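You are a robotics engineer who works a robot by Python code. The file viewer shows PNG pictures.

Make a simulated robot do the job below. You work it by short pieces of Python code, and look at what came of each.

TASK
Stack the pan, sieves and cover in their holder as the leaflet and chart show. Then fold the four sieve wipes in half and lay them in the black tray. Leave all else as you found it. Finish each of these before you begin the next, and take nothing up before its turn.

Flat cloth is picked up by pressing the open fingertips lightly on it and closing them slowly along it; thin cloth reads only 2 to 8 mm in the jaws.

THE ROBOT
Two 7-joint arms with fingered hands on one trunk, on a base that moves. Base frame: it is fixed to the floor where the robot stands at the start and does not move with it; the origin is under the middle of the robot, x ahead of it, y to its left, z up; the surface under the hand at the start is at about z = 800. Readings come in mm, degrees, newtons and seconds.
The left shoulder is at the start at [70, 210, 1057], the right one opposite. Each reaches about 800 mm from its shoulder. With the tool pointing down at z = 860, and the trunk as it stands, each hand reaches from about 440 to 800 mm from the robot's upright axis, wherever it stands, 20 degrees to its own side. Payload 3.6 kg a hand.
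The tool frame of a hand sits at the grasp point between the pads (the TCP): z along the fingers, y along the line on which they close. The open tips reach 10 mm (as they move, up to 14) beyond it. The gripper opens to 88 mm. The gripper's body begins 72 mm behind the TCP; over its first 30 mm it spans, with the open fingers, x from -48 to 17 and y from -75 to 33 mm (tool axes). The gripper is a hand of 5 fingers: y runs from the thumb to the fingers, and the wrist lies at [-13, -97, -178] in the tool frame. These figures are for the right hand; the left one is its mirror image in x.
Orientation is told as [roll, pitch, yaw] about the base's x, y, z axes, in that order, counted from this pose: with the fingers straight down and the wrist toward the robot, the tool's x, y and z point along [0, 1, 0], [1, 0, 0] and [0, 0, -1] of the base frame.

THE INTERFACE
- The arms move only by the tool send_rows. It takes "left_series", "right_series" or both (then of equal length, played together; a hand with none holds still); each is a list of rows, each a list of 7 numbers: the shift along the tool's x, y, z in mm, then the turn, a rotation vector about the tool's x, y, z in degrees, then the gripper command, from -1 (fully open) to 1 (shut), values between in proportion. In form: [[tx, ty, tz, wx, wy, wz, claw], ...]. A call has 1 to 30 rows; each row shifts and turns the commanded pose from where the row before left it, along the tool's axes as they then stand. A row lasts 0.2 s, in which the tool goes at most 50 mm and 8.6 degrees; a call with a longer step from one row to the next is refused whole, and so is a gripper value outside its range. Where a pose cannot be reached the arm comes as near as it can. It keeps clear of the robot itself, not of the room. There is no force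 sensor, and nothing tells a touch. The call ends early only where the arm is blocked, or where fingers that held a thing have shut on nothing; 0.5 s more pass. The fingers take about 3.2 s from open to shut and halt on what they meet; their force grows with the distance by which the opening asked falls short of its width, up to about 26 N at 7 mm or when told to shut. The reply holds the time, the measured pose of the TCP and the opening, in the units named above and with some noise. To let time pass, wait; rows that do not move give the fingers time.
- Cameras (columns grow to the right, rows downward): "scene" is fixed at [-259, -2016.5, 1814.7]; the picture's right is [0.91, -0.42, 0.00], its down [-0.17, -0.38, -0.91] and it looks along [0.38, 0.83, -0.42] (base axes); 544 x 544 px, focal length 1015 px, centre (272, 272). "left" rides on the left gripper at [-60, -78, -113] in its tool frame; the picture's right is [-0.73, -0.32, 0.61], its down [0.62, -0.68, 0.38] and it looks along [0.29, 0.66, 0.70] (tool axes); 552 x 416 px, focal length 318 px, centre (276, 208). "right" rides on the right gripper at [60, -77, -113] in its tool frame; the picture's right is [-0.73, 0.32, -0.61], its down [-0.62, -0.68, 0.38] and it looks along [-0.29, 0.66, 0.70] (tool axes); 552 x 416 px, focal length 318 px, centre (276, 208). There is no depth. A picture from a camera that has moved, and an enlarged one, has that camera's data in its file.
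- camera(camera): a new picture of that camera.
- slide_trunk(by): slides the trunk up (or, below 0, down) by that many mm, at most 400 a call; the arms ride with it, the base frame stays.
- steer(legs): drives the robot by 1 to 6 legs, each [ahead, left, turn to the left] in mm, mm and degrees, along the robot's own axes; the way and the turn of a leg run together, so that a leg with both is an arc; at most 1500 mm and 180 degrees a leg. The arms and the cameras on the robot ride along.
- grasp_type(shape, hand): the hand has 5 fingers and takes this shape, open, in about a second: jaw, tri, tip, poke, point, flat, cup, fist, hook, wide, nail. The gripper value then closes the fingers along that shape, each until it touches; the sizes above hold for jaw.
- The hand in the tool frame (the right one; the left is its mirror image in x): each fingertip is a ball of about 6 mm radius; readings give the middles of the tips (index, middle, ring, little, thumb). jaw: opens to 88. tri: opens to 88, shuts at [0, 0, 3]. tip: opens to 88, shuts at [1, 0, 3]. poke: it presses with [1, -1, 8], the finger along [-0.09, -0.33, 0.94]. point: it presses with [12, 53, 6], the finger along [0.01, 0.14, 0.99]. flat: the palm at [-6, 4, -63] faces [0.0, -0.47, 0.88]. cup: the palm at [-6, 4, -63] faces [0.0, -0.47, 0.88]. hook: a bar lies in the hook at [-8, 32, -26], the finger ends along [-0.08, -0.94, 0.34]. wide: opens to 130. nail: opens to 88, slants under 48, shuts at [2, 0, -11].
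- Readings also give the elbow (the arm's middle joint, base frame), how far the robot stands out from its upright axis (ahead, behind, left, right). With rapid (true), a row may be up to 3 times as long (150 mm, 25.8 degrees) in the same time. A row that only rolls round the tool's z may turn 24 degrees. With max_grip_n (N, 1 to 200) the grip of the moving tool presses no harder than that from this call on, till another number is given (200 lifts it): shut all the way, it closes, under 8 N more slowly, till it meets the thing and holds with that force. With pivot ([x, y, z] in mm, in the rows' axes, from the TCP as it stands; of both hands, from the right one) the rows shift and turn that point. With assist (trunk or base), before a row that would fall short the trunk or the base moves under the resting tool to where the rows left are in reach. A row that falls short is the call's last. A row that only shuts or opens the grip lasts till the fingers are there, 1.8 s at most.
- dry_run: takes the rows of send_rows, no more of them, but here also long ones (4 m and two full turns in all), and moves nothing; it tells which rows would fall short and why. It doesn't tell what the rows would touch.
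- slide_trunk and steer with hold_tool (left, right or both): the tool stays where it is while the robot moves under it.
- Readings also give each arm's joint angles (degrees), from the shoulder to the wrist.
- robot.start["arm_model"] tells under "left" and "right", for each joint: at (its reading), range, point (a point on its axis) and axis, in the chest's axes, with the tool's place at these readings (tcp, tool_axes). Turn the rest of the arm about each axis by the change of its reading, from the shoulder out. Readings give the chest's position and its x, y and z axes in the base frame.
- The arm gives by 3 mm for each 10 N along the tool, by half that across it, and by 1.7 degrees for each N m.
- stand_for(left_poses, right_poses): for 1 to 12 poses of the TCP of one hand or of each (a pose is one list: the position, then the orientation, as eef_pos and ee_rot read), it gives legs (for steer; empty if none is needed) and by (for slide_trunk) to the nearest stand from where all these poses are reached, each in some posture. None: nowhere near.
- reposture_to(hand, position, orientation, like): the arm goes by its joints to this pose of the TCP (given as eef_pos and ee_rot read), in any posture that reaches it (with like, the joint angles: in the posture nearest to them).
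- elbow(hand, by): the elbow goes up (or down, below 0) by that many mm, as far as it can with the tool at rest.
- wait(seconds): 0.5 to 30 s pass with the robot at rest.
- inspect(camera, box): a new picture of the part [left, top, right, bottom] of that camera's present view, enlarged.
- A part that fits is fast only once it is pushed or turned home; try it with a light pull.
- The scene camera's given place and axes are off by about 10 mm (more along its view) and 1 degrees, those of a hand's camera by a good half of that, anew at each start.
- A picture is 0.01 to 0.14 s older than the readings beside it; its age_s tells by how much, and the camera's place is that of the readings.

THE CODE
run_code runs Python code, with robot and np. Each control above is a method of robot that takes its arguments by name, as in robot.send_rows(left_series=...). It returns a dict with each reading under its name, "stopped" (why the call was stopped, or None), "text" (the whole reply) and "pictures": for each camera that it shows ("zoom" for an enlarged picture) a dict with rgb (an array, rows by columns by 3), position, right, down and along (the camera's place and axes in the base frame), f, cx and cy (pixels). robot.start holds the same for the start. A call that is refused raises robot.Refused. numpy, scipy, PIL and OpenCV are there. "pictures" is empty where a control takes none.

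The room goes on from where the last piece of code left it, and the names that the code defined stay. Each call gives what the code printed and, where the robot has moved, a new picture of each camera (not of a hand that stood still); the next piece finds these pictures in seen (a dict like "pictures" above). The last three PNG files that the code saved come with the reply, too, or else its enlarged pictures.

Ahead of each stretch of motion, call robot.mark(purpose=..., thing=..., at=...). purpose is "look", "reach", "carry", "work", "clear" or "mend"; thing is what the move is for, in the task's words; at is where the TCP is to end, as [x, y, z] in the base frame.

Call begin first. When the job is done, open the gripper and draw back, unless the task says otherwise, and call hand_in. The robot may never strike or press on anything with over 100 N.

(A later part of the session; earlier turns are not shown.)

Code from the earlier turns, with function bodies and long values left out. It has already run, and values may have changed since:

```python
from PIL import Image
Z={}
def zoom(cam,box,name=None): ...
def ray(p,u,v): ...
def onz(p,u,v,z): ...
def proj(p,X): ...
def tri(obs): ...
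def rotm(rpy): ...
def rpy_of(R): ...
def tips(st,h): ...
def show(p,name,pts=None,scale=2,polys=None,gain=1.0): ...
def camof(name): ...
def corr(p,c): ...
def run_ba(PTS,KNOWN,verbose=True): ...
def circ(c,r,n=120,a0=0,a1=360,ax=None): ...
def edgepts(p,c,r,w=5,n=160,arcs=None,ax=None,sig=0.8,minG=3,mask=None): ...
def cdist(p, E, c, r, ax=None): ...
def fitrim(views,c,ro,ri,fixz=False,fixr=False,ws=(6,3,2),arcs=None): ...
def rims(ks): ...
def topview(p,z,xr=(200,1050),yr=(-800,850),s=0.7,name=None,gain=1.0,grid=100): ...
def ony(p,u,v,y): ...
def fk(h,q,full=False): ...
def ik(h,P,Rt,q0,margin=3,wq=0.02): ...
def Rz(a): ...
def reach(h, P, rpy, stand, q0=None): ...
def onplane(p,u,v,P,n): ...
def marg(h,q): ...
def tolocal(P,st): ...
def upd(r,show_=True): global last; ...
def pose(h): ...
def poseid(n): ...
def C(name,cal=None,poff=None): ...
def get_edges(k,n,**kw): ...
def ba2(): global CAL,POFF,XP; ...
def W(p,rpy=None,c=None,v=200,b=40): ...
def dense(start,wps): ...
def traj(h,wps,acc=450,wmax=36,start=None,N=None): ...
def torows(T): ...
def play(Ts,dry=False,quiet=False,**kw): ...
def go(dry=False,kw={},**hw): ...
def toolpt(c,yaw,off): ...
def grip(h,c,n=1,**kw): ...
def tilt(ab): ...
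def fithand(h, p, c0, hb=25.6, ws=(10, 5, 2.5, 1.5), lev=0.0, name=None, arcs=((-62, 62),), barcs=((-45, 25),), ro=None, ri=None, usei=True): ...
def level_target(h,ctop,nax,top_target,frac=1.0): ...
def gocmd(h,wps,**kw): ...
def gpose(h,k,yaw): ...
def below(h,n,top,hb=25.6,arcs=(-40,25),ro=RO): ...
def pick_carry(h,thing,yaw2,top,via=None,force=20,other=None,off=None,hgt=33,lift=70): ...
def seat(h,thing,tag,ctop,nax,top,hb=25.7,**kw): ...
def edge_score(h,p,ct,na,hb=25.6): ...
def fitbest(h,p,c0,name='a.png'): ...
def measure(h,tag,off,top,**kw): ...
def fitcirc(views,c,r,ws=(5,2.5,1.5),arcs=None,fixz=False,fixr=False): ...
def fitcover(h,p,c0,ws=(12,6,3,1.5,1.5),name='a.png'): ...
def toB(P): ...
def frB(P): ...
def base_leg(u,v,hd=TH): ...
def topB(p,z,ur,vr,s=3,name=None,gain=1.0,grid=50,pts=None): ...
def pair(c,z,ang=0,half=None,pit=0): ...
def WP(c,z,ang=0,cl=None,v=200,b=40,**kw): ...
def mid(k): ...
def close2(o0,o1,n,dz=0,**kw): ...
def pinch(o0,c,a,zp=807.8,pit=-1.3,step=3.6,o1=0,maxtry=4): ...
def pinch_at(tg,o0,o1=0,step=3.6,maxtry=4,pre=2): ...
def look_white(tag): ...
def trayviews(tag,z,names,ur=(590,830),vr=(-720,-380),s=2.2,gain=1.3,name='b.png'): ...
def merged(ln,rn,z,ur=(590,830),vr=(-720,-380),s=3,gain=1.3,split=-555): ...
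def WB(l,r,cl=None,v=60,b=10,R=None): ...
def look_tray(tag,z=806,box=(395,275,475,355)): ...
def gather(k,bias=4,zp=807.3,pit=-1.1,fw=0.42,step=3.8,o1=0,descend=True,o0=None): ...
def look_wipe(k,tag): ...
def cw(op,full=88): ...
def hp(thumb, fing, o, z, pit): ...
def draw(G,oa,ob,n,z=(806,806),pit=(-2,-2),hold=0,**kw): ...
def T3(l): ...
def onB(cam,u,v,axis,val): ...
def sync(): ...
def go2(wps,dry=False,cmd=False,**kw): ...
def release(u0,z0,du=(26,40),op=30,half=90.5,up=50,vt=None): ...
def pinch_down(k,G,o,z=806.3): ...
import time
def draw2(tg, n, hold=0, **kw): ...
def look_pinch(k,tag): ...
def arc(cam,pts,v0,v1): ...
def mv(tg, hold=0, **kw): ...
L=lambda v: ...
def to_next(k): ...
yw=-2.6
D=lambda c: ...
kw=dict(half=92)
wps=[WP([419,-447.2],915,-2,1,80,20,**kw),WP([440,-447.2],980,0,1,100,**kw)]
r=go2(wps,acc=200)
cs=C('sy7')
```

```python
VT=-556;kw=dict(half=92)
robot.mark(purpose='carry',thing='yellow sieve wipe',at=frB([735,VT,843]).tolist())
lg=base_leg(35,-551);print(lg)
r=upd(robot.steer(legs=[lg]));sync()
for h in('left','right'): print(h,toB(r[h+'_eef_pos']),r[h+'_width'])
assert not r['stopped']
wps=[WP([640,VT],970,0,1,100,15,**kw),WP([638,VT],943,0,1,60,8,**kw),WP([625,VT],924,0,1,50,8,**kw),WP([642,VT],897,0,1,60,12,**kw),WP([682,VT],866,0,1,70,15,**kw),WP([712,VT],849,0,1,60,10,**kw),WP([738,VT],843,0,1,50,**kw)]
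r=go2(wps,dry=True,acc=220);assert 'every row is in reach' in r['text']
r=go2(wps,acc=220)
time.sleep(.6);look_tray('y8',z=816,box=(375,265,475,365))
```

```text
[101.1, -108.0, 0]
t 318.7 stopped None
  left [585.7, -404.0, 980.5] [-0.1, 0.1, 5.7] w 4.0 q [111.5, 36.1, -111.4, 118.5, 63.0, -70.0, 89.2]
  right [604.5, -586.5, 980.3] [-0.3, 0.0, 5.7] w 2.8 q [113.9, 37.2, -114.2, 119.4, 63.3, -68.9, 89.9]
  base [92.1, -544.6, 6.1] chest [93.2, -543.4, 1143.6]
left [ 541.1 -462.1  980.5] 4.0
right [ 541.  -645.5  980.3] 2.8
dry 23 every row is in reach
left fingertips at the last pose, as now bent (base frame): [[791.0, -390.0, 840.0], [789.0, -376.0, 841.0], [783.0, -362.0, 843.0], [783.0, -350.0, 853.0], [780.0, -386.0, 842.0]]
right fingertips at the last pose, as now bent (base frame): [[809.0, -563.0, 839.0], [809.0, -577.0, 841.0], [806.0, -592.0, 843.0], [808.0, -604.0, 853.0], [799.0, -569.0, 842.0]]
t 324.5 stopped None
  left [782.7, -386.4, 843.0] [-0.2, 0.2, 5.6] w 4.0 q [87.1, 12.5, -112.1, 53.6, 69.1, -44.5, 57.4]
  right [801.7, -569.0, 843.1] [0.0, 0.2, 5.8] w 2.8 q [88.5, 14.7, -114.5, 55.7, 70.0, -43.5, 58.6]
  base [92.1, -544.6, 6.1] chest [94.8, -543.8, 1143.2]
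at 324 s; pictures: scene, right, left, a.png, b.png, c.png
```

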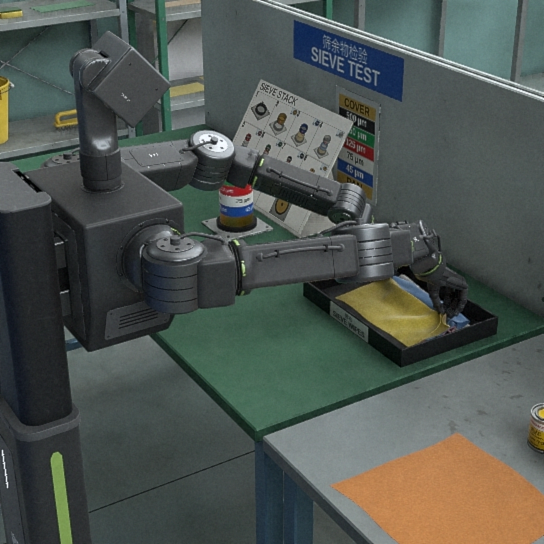

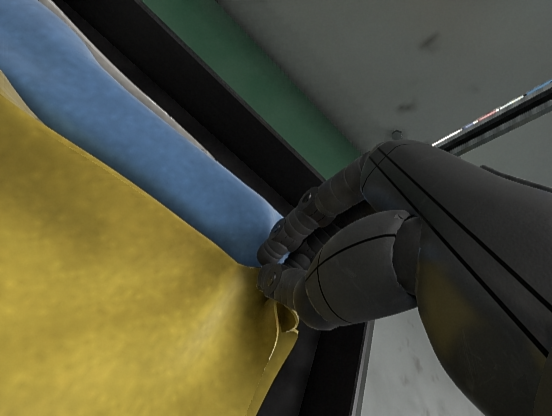

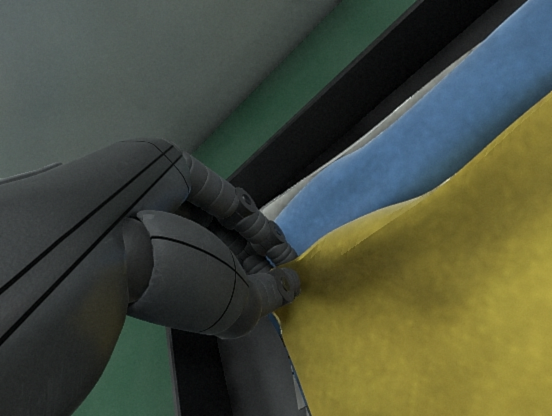

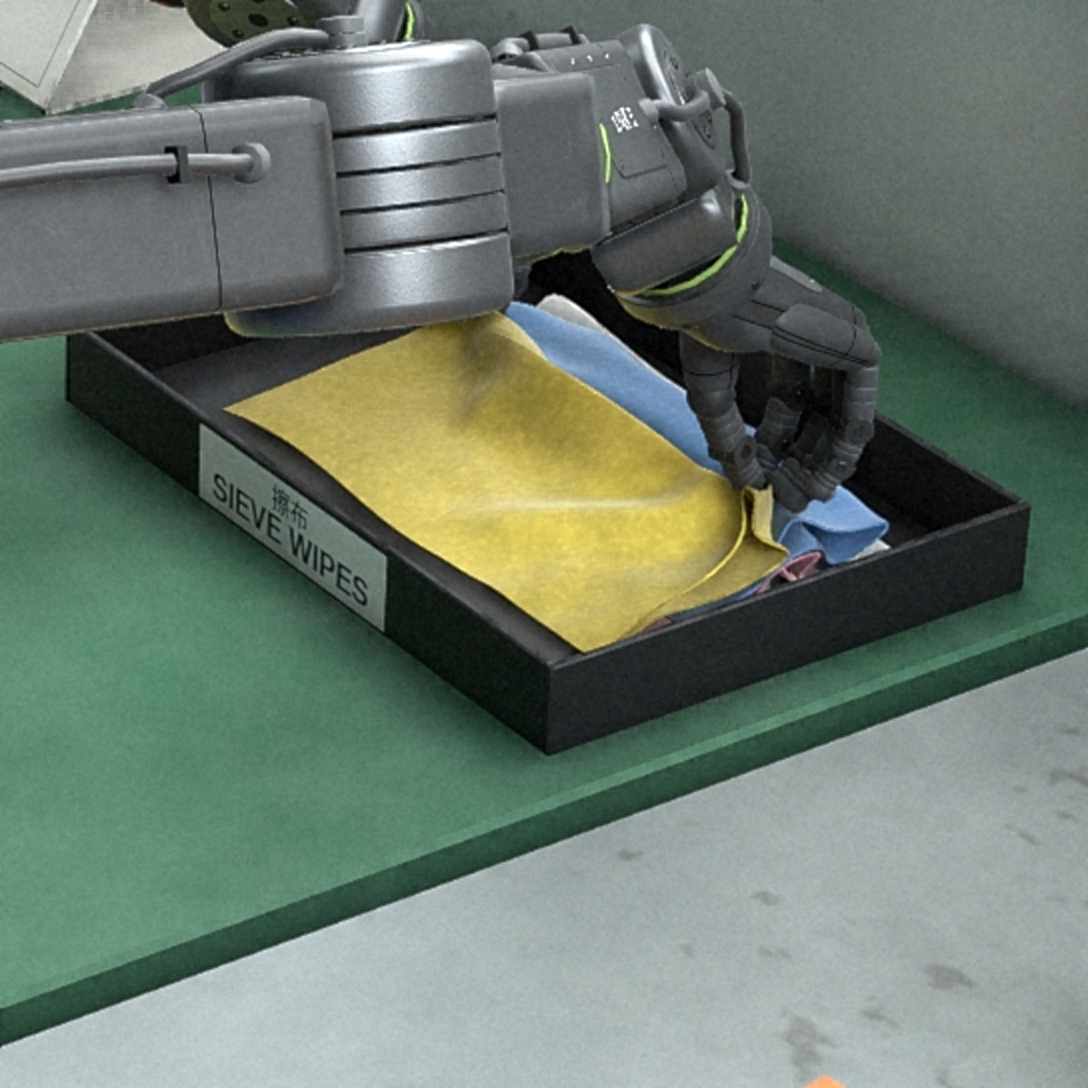

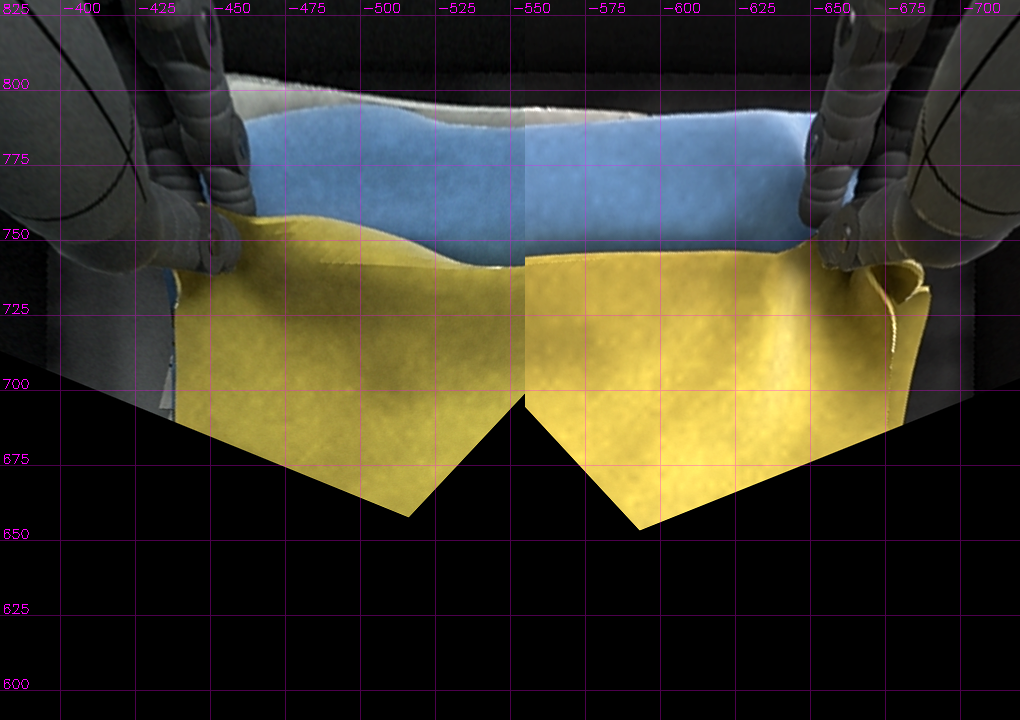

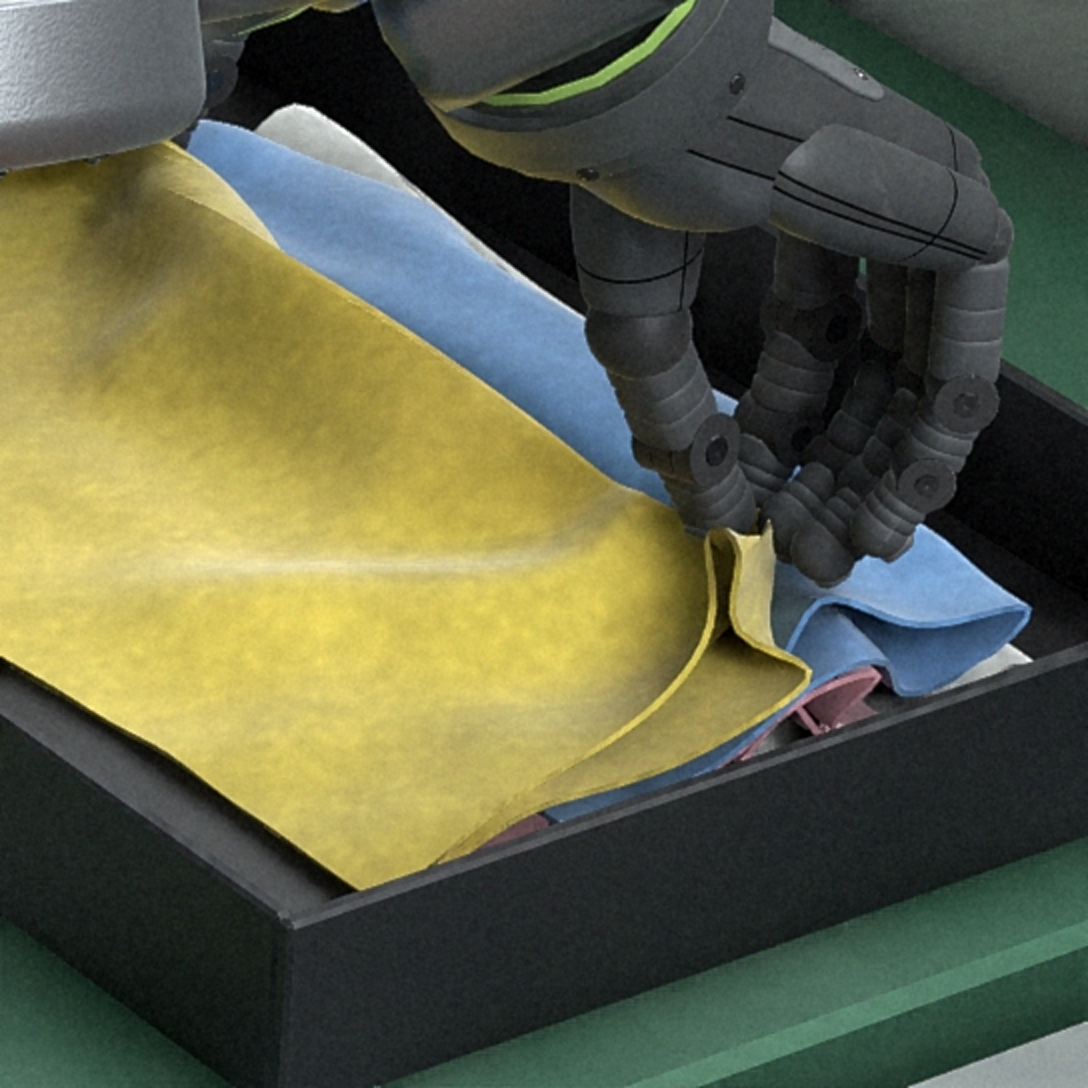

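```python
robot.mark(purpose='clear',thing='yellow sieve wipe',at=frB([745,VT,890]).tolist())
L=lambda v:[(2,744,v,842,4,0,0),(4,758,v,846,22,0,0),(2,759,v,864,26,0,0),(2,745,v,890,34,0,0)]
r=mv({'left':L(VT+92),'right':L(VT-92)})
time.sleep(1.0);look_tray('y9',z=816,box=(375,265,475,365))
```

```text
t 327.0 None
left 33.6 [ 746.1 -464.7  889.3] [-0.1, 0.1, 5.6] [[769.2, 885.6], [769.5, 886.5], [722.1, 887.0]]
right 33.6 [ 746.4 -648.2  889.7] [0.0, 0.1, 5.8] [[769.3, 886.4], [768.8, 886.2], [724.4, 888.1]]
at 327 s; pictures: scene, right, left, a.png, b.png, c.png
```

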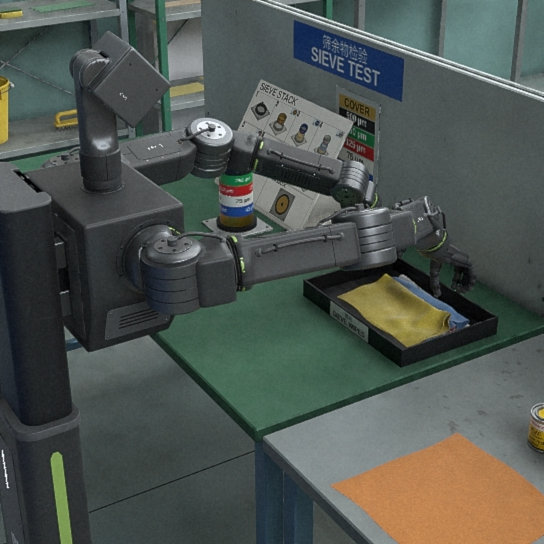

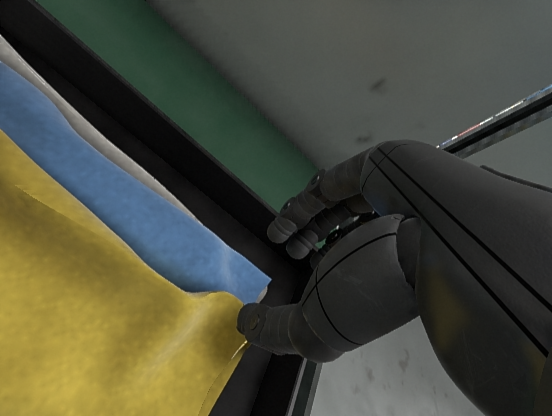

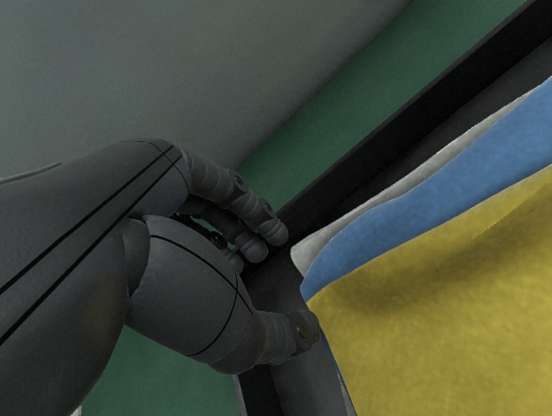

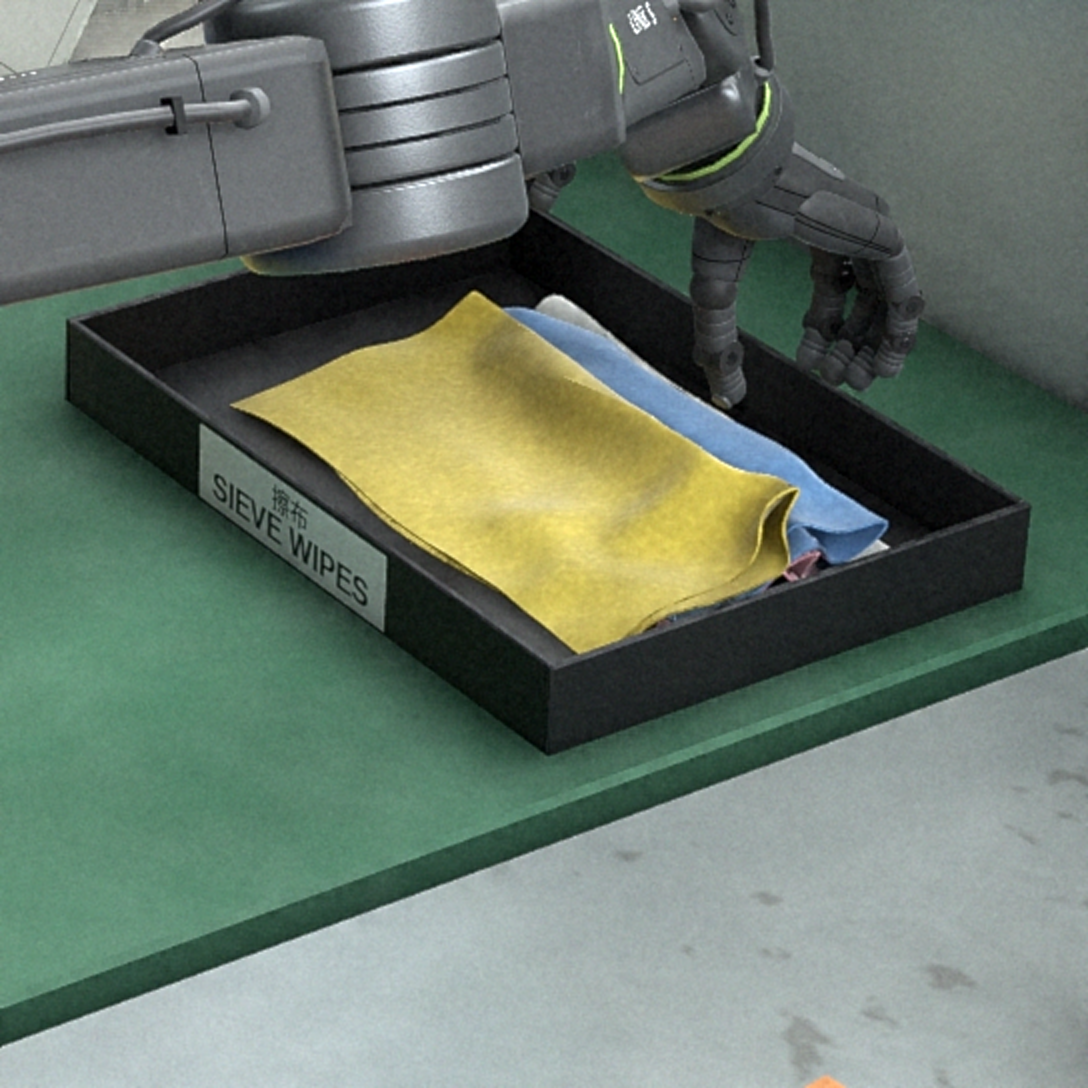

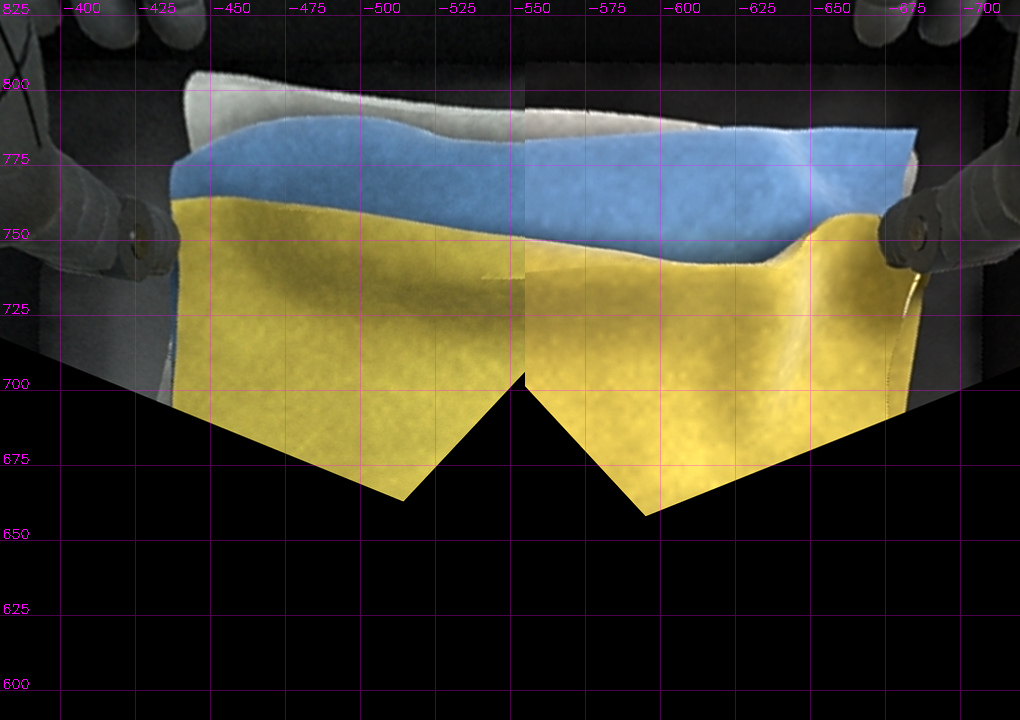

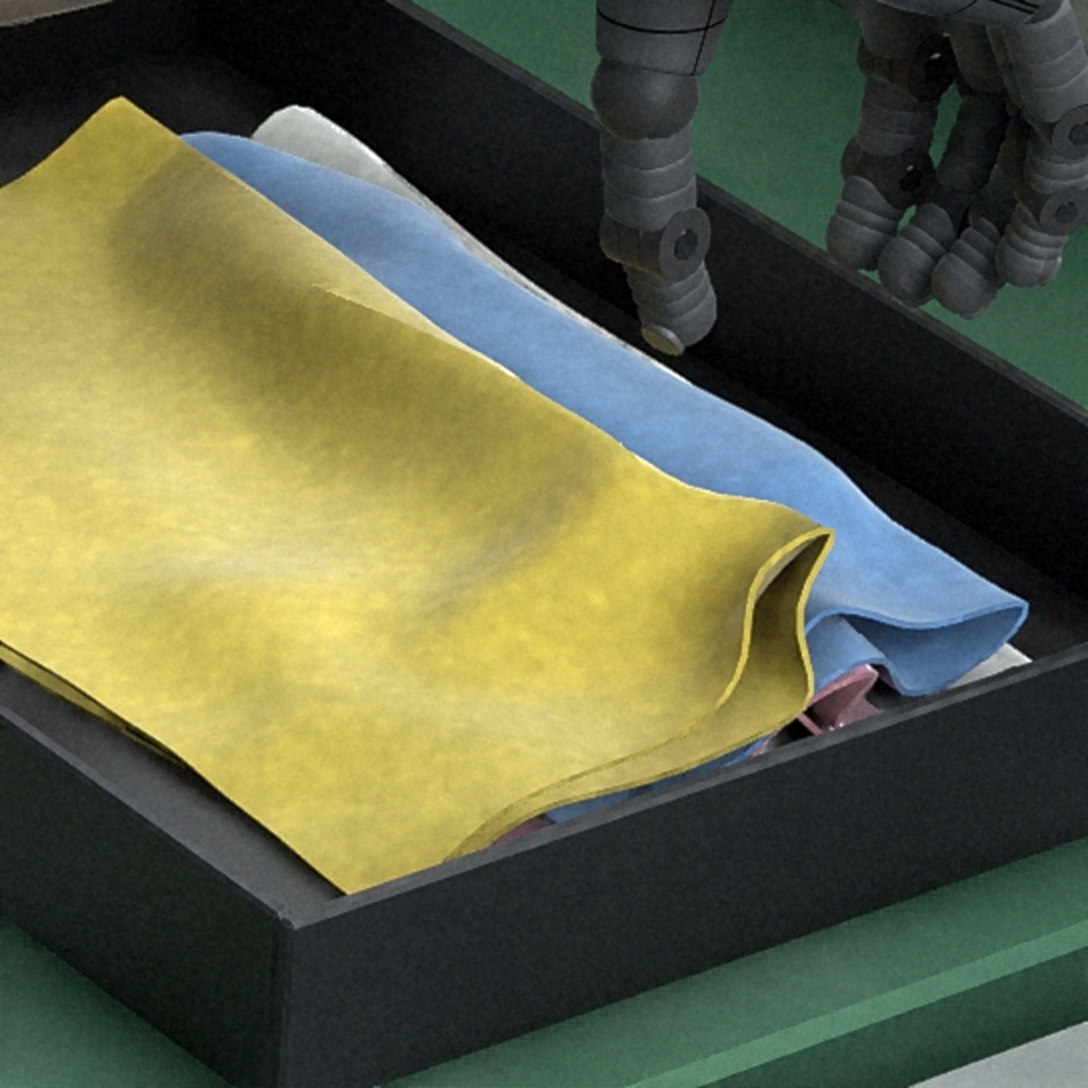

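```python
cs=C('sy9b')
x,e=tri([(cs,120/2,97/2),(C('ly9'),306,303)]);print('left tip',toB(x).round(1),e)
for p in [(830,532),(755,590),(730,695),(803,612),(810,700),(720,755),(850,608),(1027,607),(875,668)]: print(p,onB(cs,p[0]/2,p[1]/2,1,-680))
zoom('right',[150,260,300,400],'rz1');show(C('rz1'),'a.png',gain=1.6)
zoom('scene',[425,295,475,345],'sz3');show(C('sz3'),'b.png',gain=1.5)
zoom('scene',[330,265,400,335],'sz4');show(C('sz4'),'c.png',gain=1.5)
```

```text
left tip [ 753.2 -445.9  835.7] [0.1 0.1]
(830, 532) [ 733.1 -680.   853.6]
(755, 590) [ 716.3 -680.   846.8]
(730, 695) [ 712.3 -680.   826.3]
(803, 612) [ 728.2 -680.   838.6]
(810, 700) [ 731.7 -680.   819.3]
(720, 755) [ 711.1 -680.   814.2]
(850, 608) [ 739.5 -680.   836. ]
(1027, 607) [ 782.9 -680.   823.1]
(875, 668) [ 746.8 -680.   821.3]
at 327 s; pictures: a.png, b.png, c.png
```

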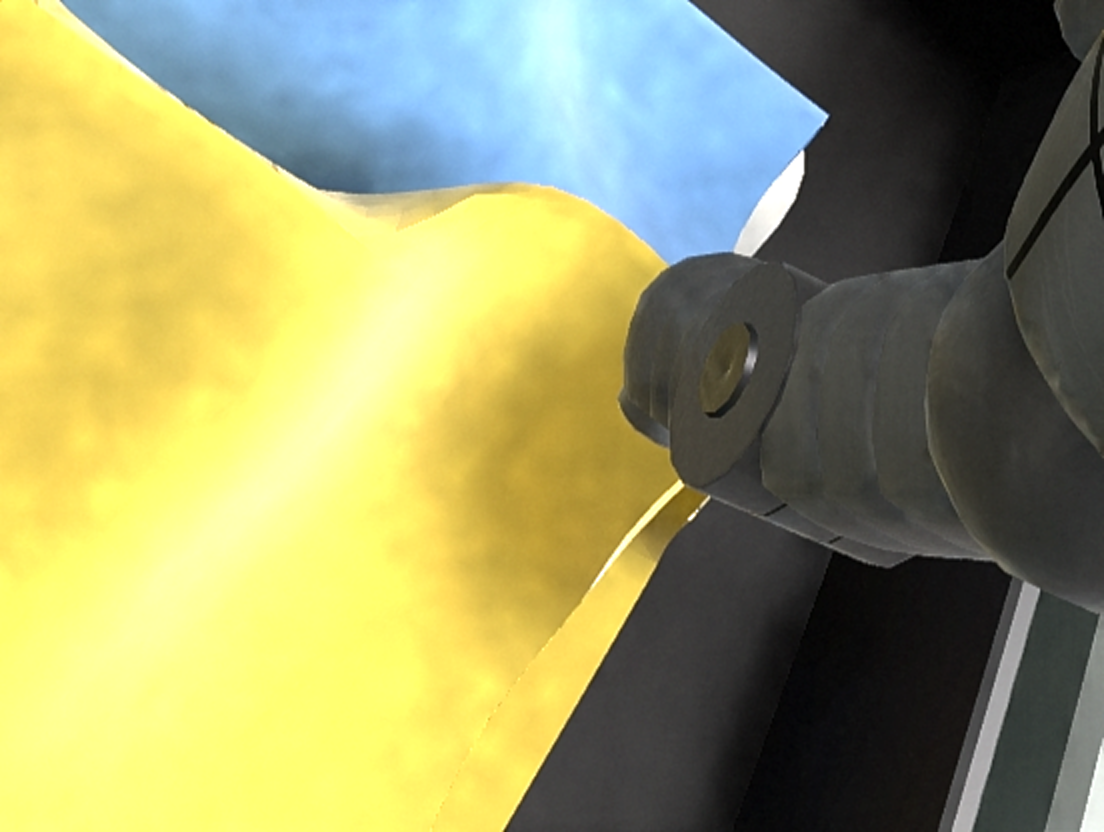

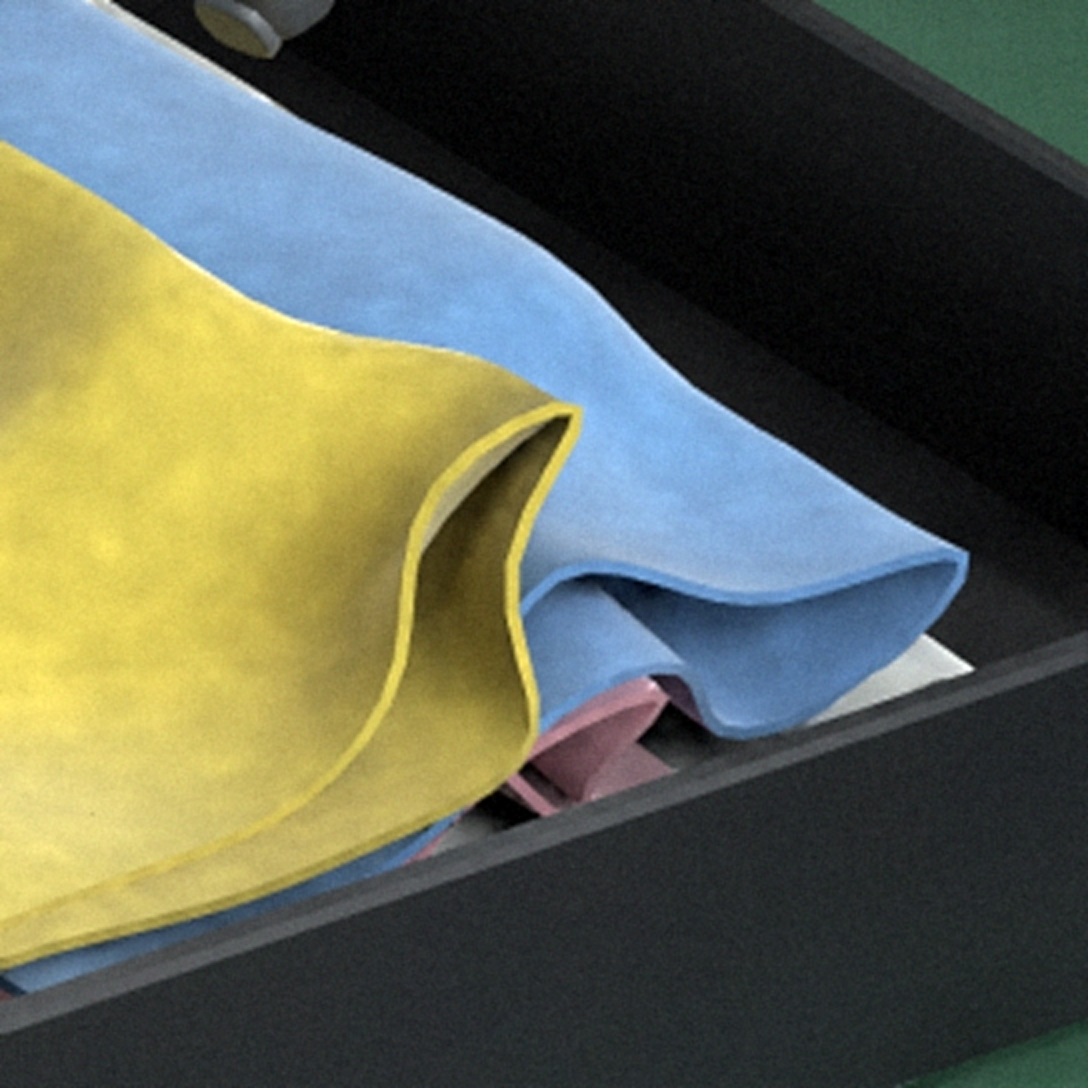

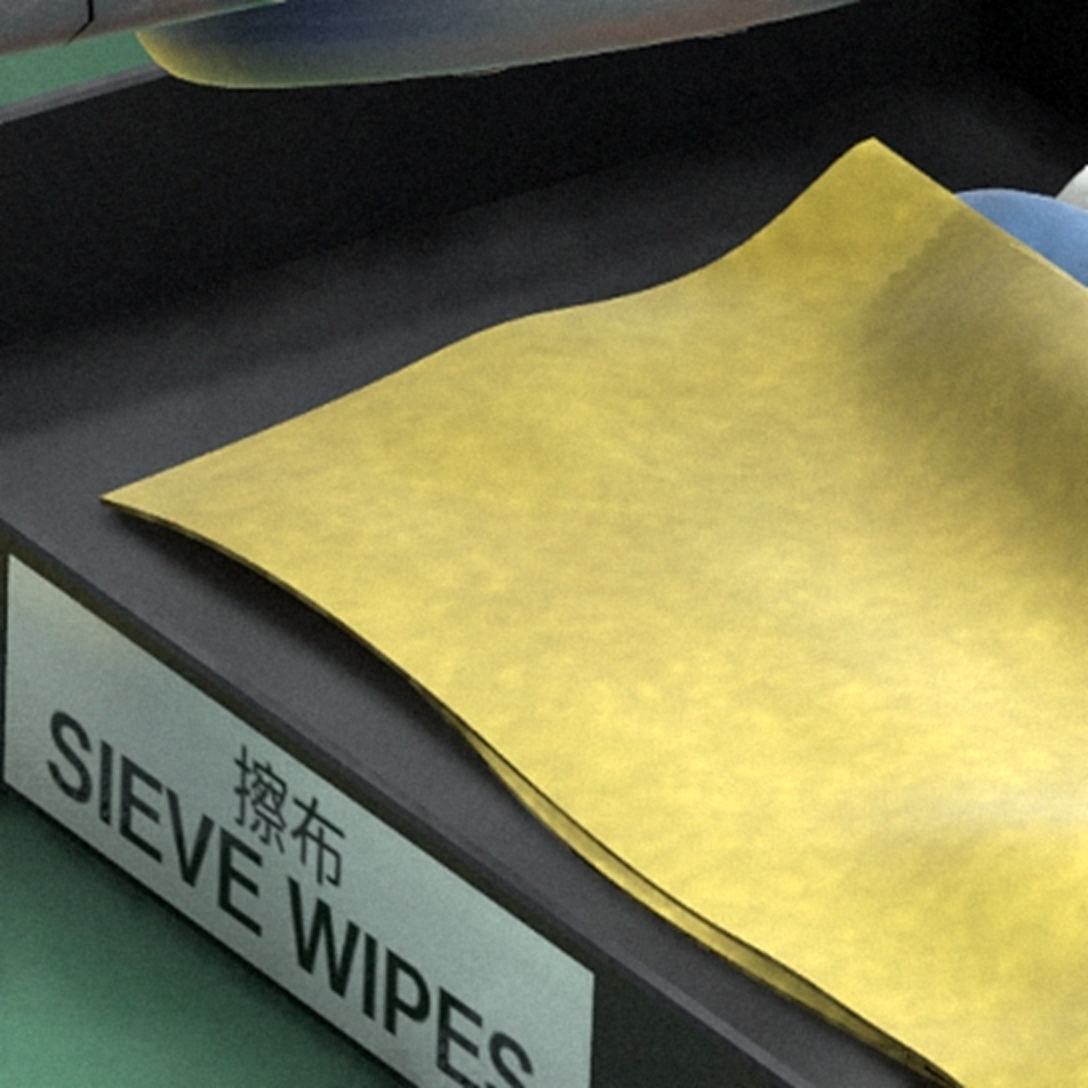

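```python
robot.mark(purpose='work',thing='yellow sieve wipe',at=frB([735,-655,838]).tolist())
r=mv({'right':[(3,694,-654,880,22,5,0),(2,690,-655,854,20,6,0),(2,712,-655,853,20,6,0),(2,727,-655,845,20,6,0),(2,736,-655,836,20,6,0),(1,736,-655,836,20,6,0),(2,733,-654,864,22,4,0),(2,700,-652,895,30,2,0)],
      'left':[(4,705,-455,905,45,0,0),(12,665,-450,915,70,0,0)]})
time.sleep(1.0);look_tray('y10',z=816,box=(375,265,475,365))
```

```text
t 330.9 None
left 69.2 [ 666.6 -450.3  914.5] [-0.1, 0.2, 5.7] [[707.4, 910.9], [707.5, 911.3], [626.0, 911.1]]
right 30.6 [ 700.7 -652.3  895.5] [-0.1, 2.1, 5.8] [[721.9, 891.3], [721.8, 891.5], [679.0, 894.6]]
at 331 s; pictures: scene, right, left, a.png, b.png, c.png
```

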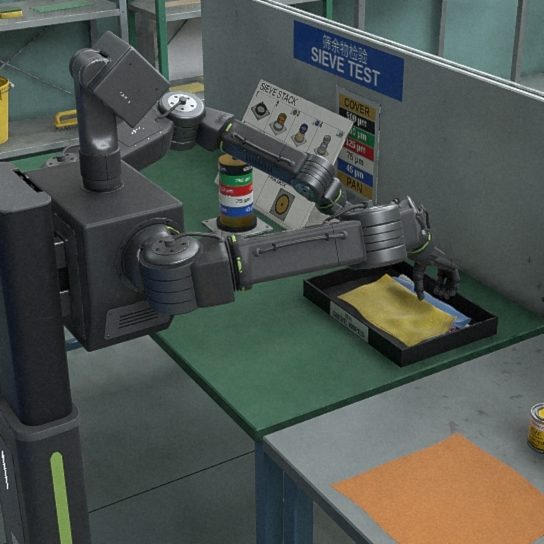

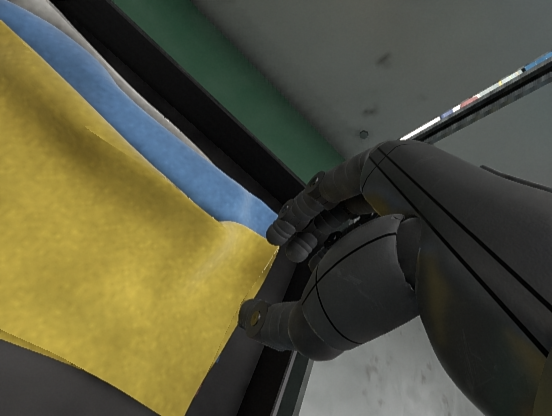

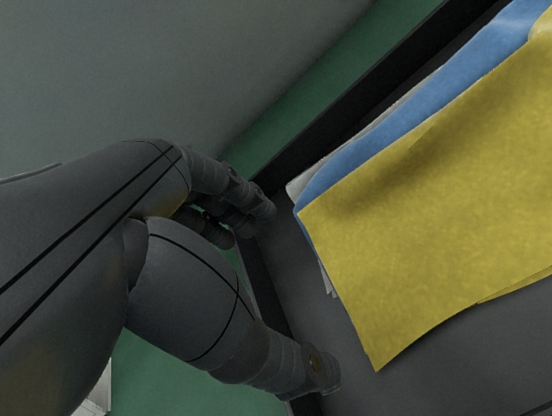

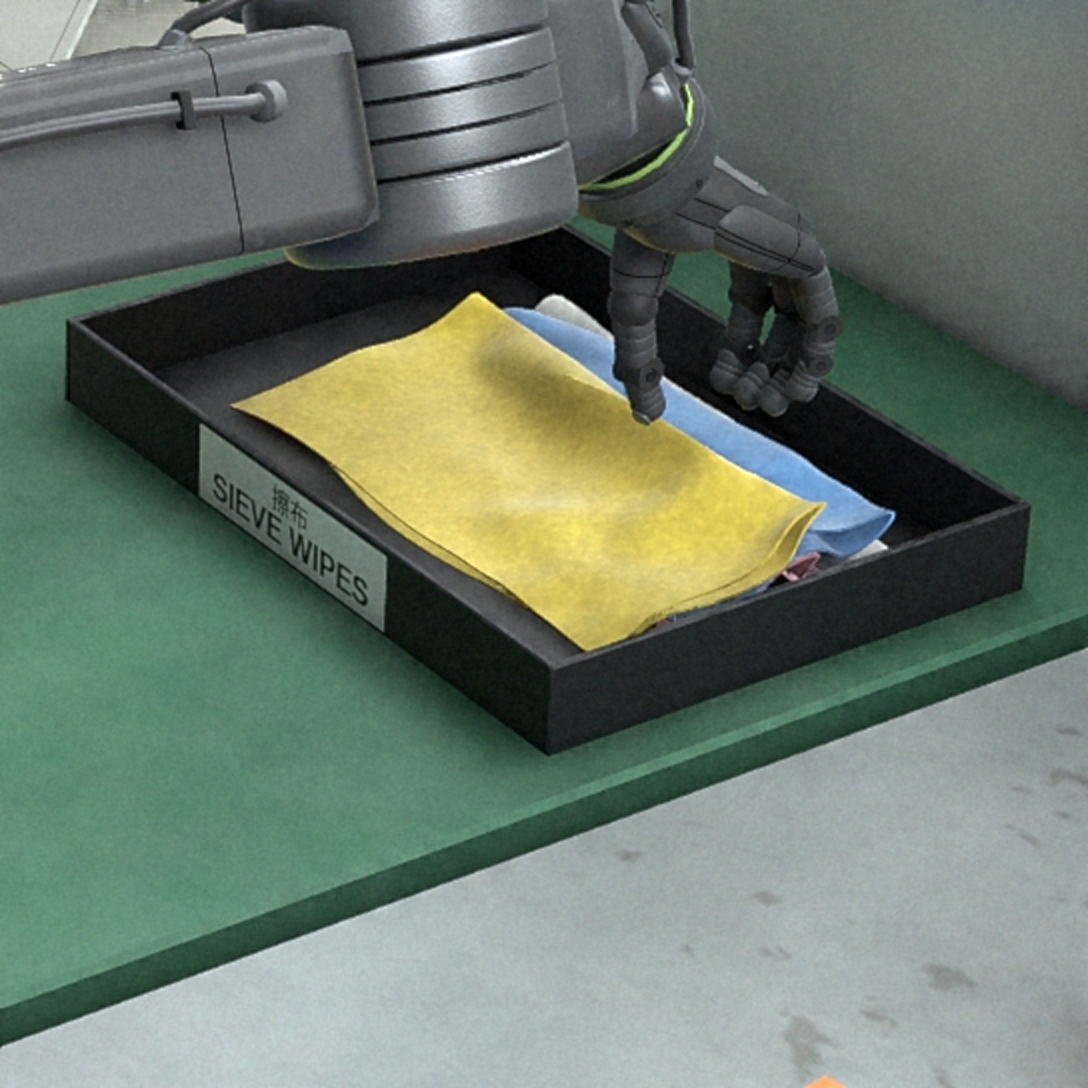

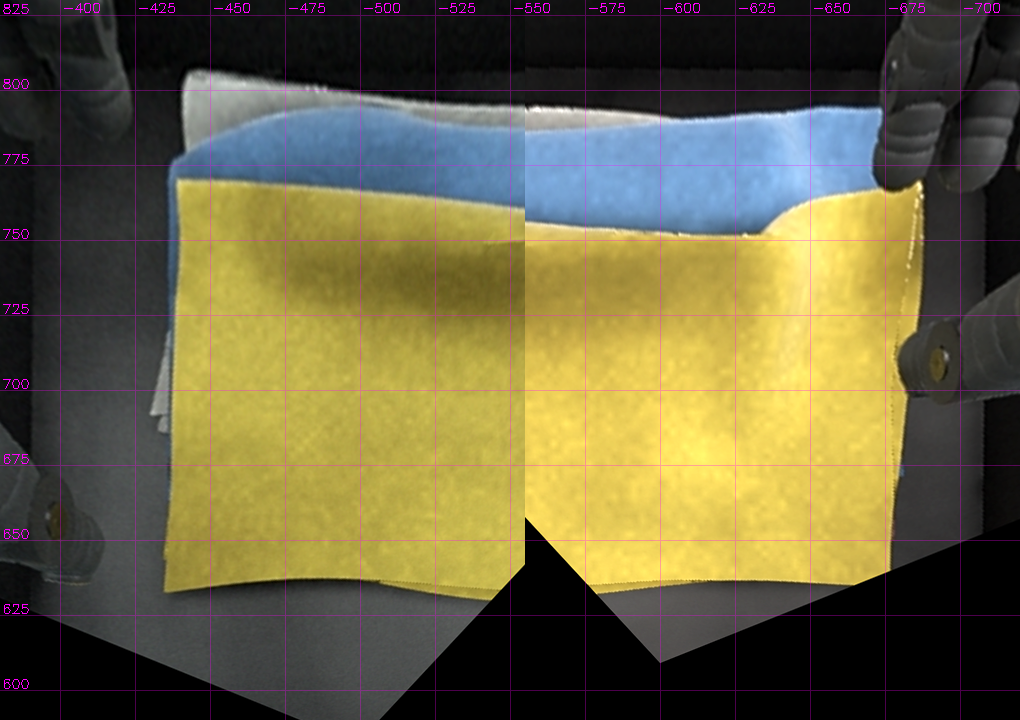

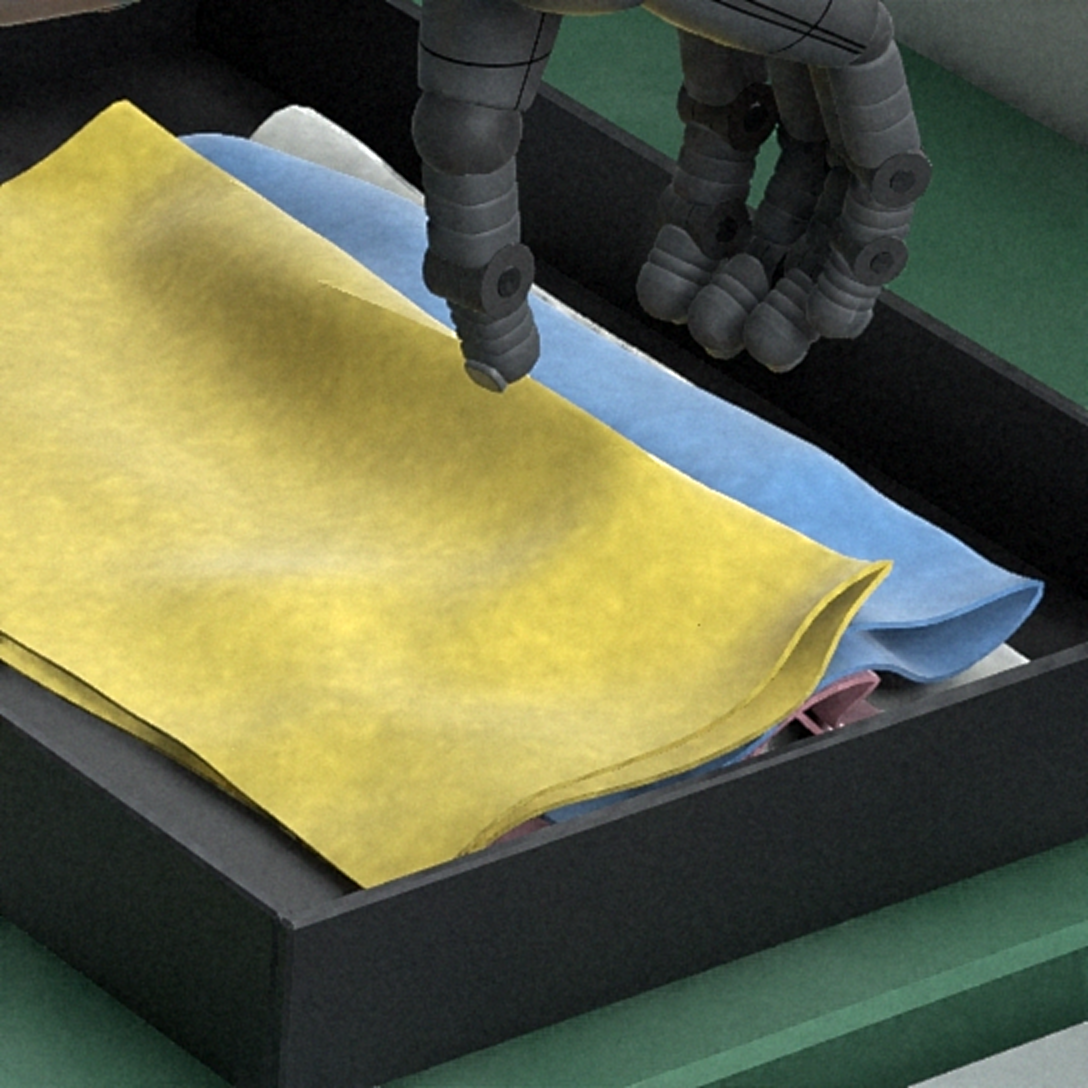

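```python
robot.mark(purpose='clear',thing='sieve wipes in the black tray',at=frB([510,-552,960]).tolist())
wps=[WP([510,-552],960,0,-1,130,half=105)]
r=go2(wps,dry=True,acc=300);assert 'every row is in reach' in r['text']
r=go2(wps,acc=300)
time.sleep(1.0)
zoom('scene',[190,70,390,270],'sf1');show(C('sf1'),'a.png',gain=1.2)
zoom('scene',[290,215,510,435],'sf2');show(C('sf2'),'b.png',gain=1.4)
for h in('left','right'): Z[h[0]+'f3']=robot.camera(camera=h)['pictures'][h]
Image.fromarray(np.hstack([robot.start['pictures']['scene']['rgb'],robot.camera(camera='scene')['pictures']['scene']['rgb']])).save('c.png')
```

```text
dry 10 every row is in reach
left fingertips at the last pose, as now bent (base frame): [[594.0, -394.0, 957.0], [592.0, -379.0, 957.0], [591.0, -366.0, 960.0], [591.0, -353.0, 973.0], [512.0, -398.0, 956.0]]
right fingertips at the last pose, as now bent (base frame): [[595.0, -594.0, 957.0], [597.0, -608.0, 957.0], [598.0, -623.0, 959.0], [601.0, -635.0, 969.0], [553.0, -604.0, 957.0]]
t 333.3 stopped None
  left [552.8, -393.5, 959.7] [-0.2, -0.1, 6.2] w 82.2 q [112.2, 39.2, -115.5, 126.7, 58.1, -70.5, 95.9]
  right [575.0, -601.7, 959.6] [0.1, -0.1, 5.9] w 87.0 q [113.0, 40.8, -116.5, 127.3, 57.9, -69.9, 95.3]
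  base [92.1, -544.6, 6.1] chest [93.5, -543.9, 1143.7]
at 333 s; pictures: scene, right, left, a.png, b.png, c.png
```

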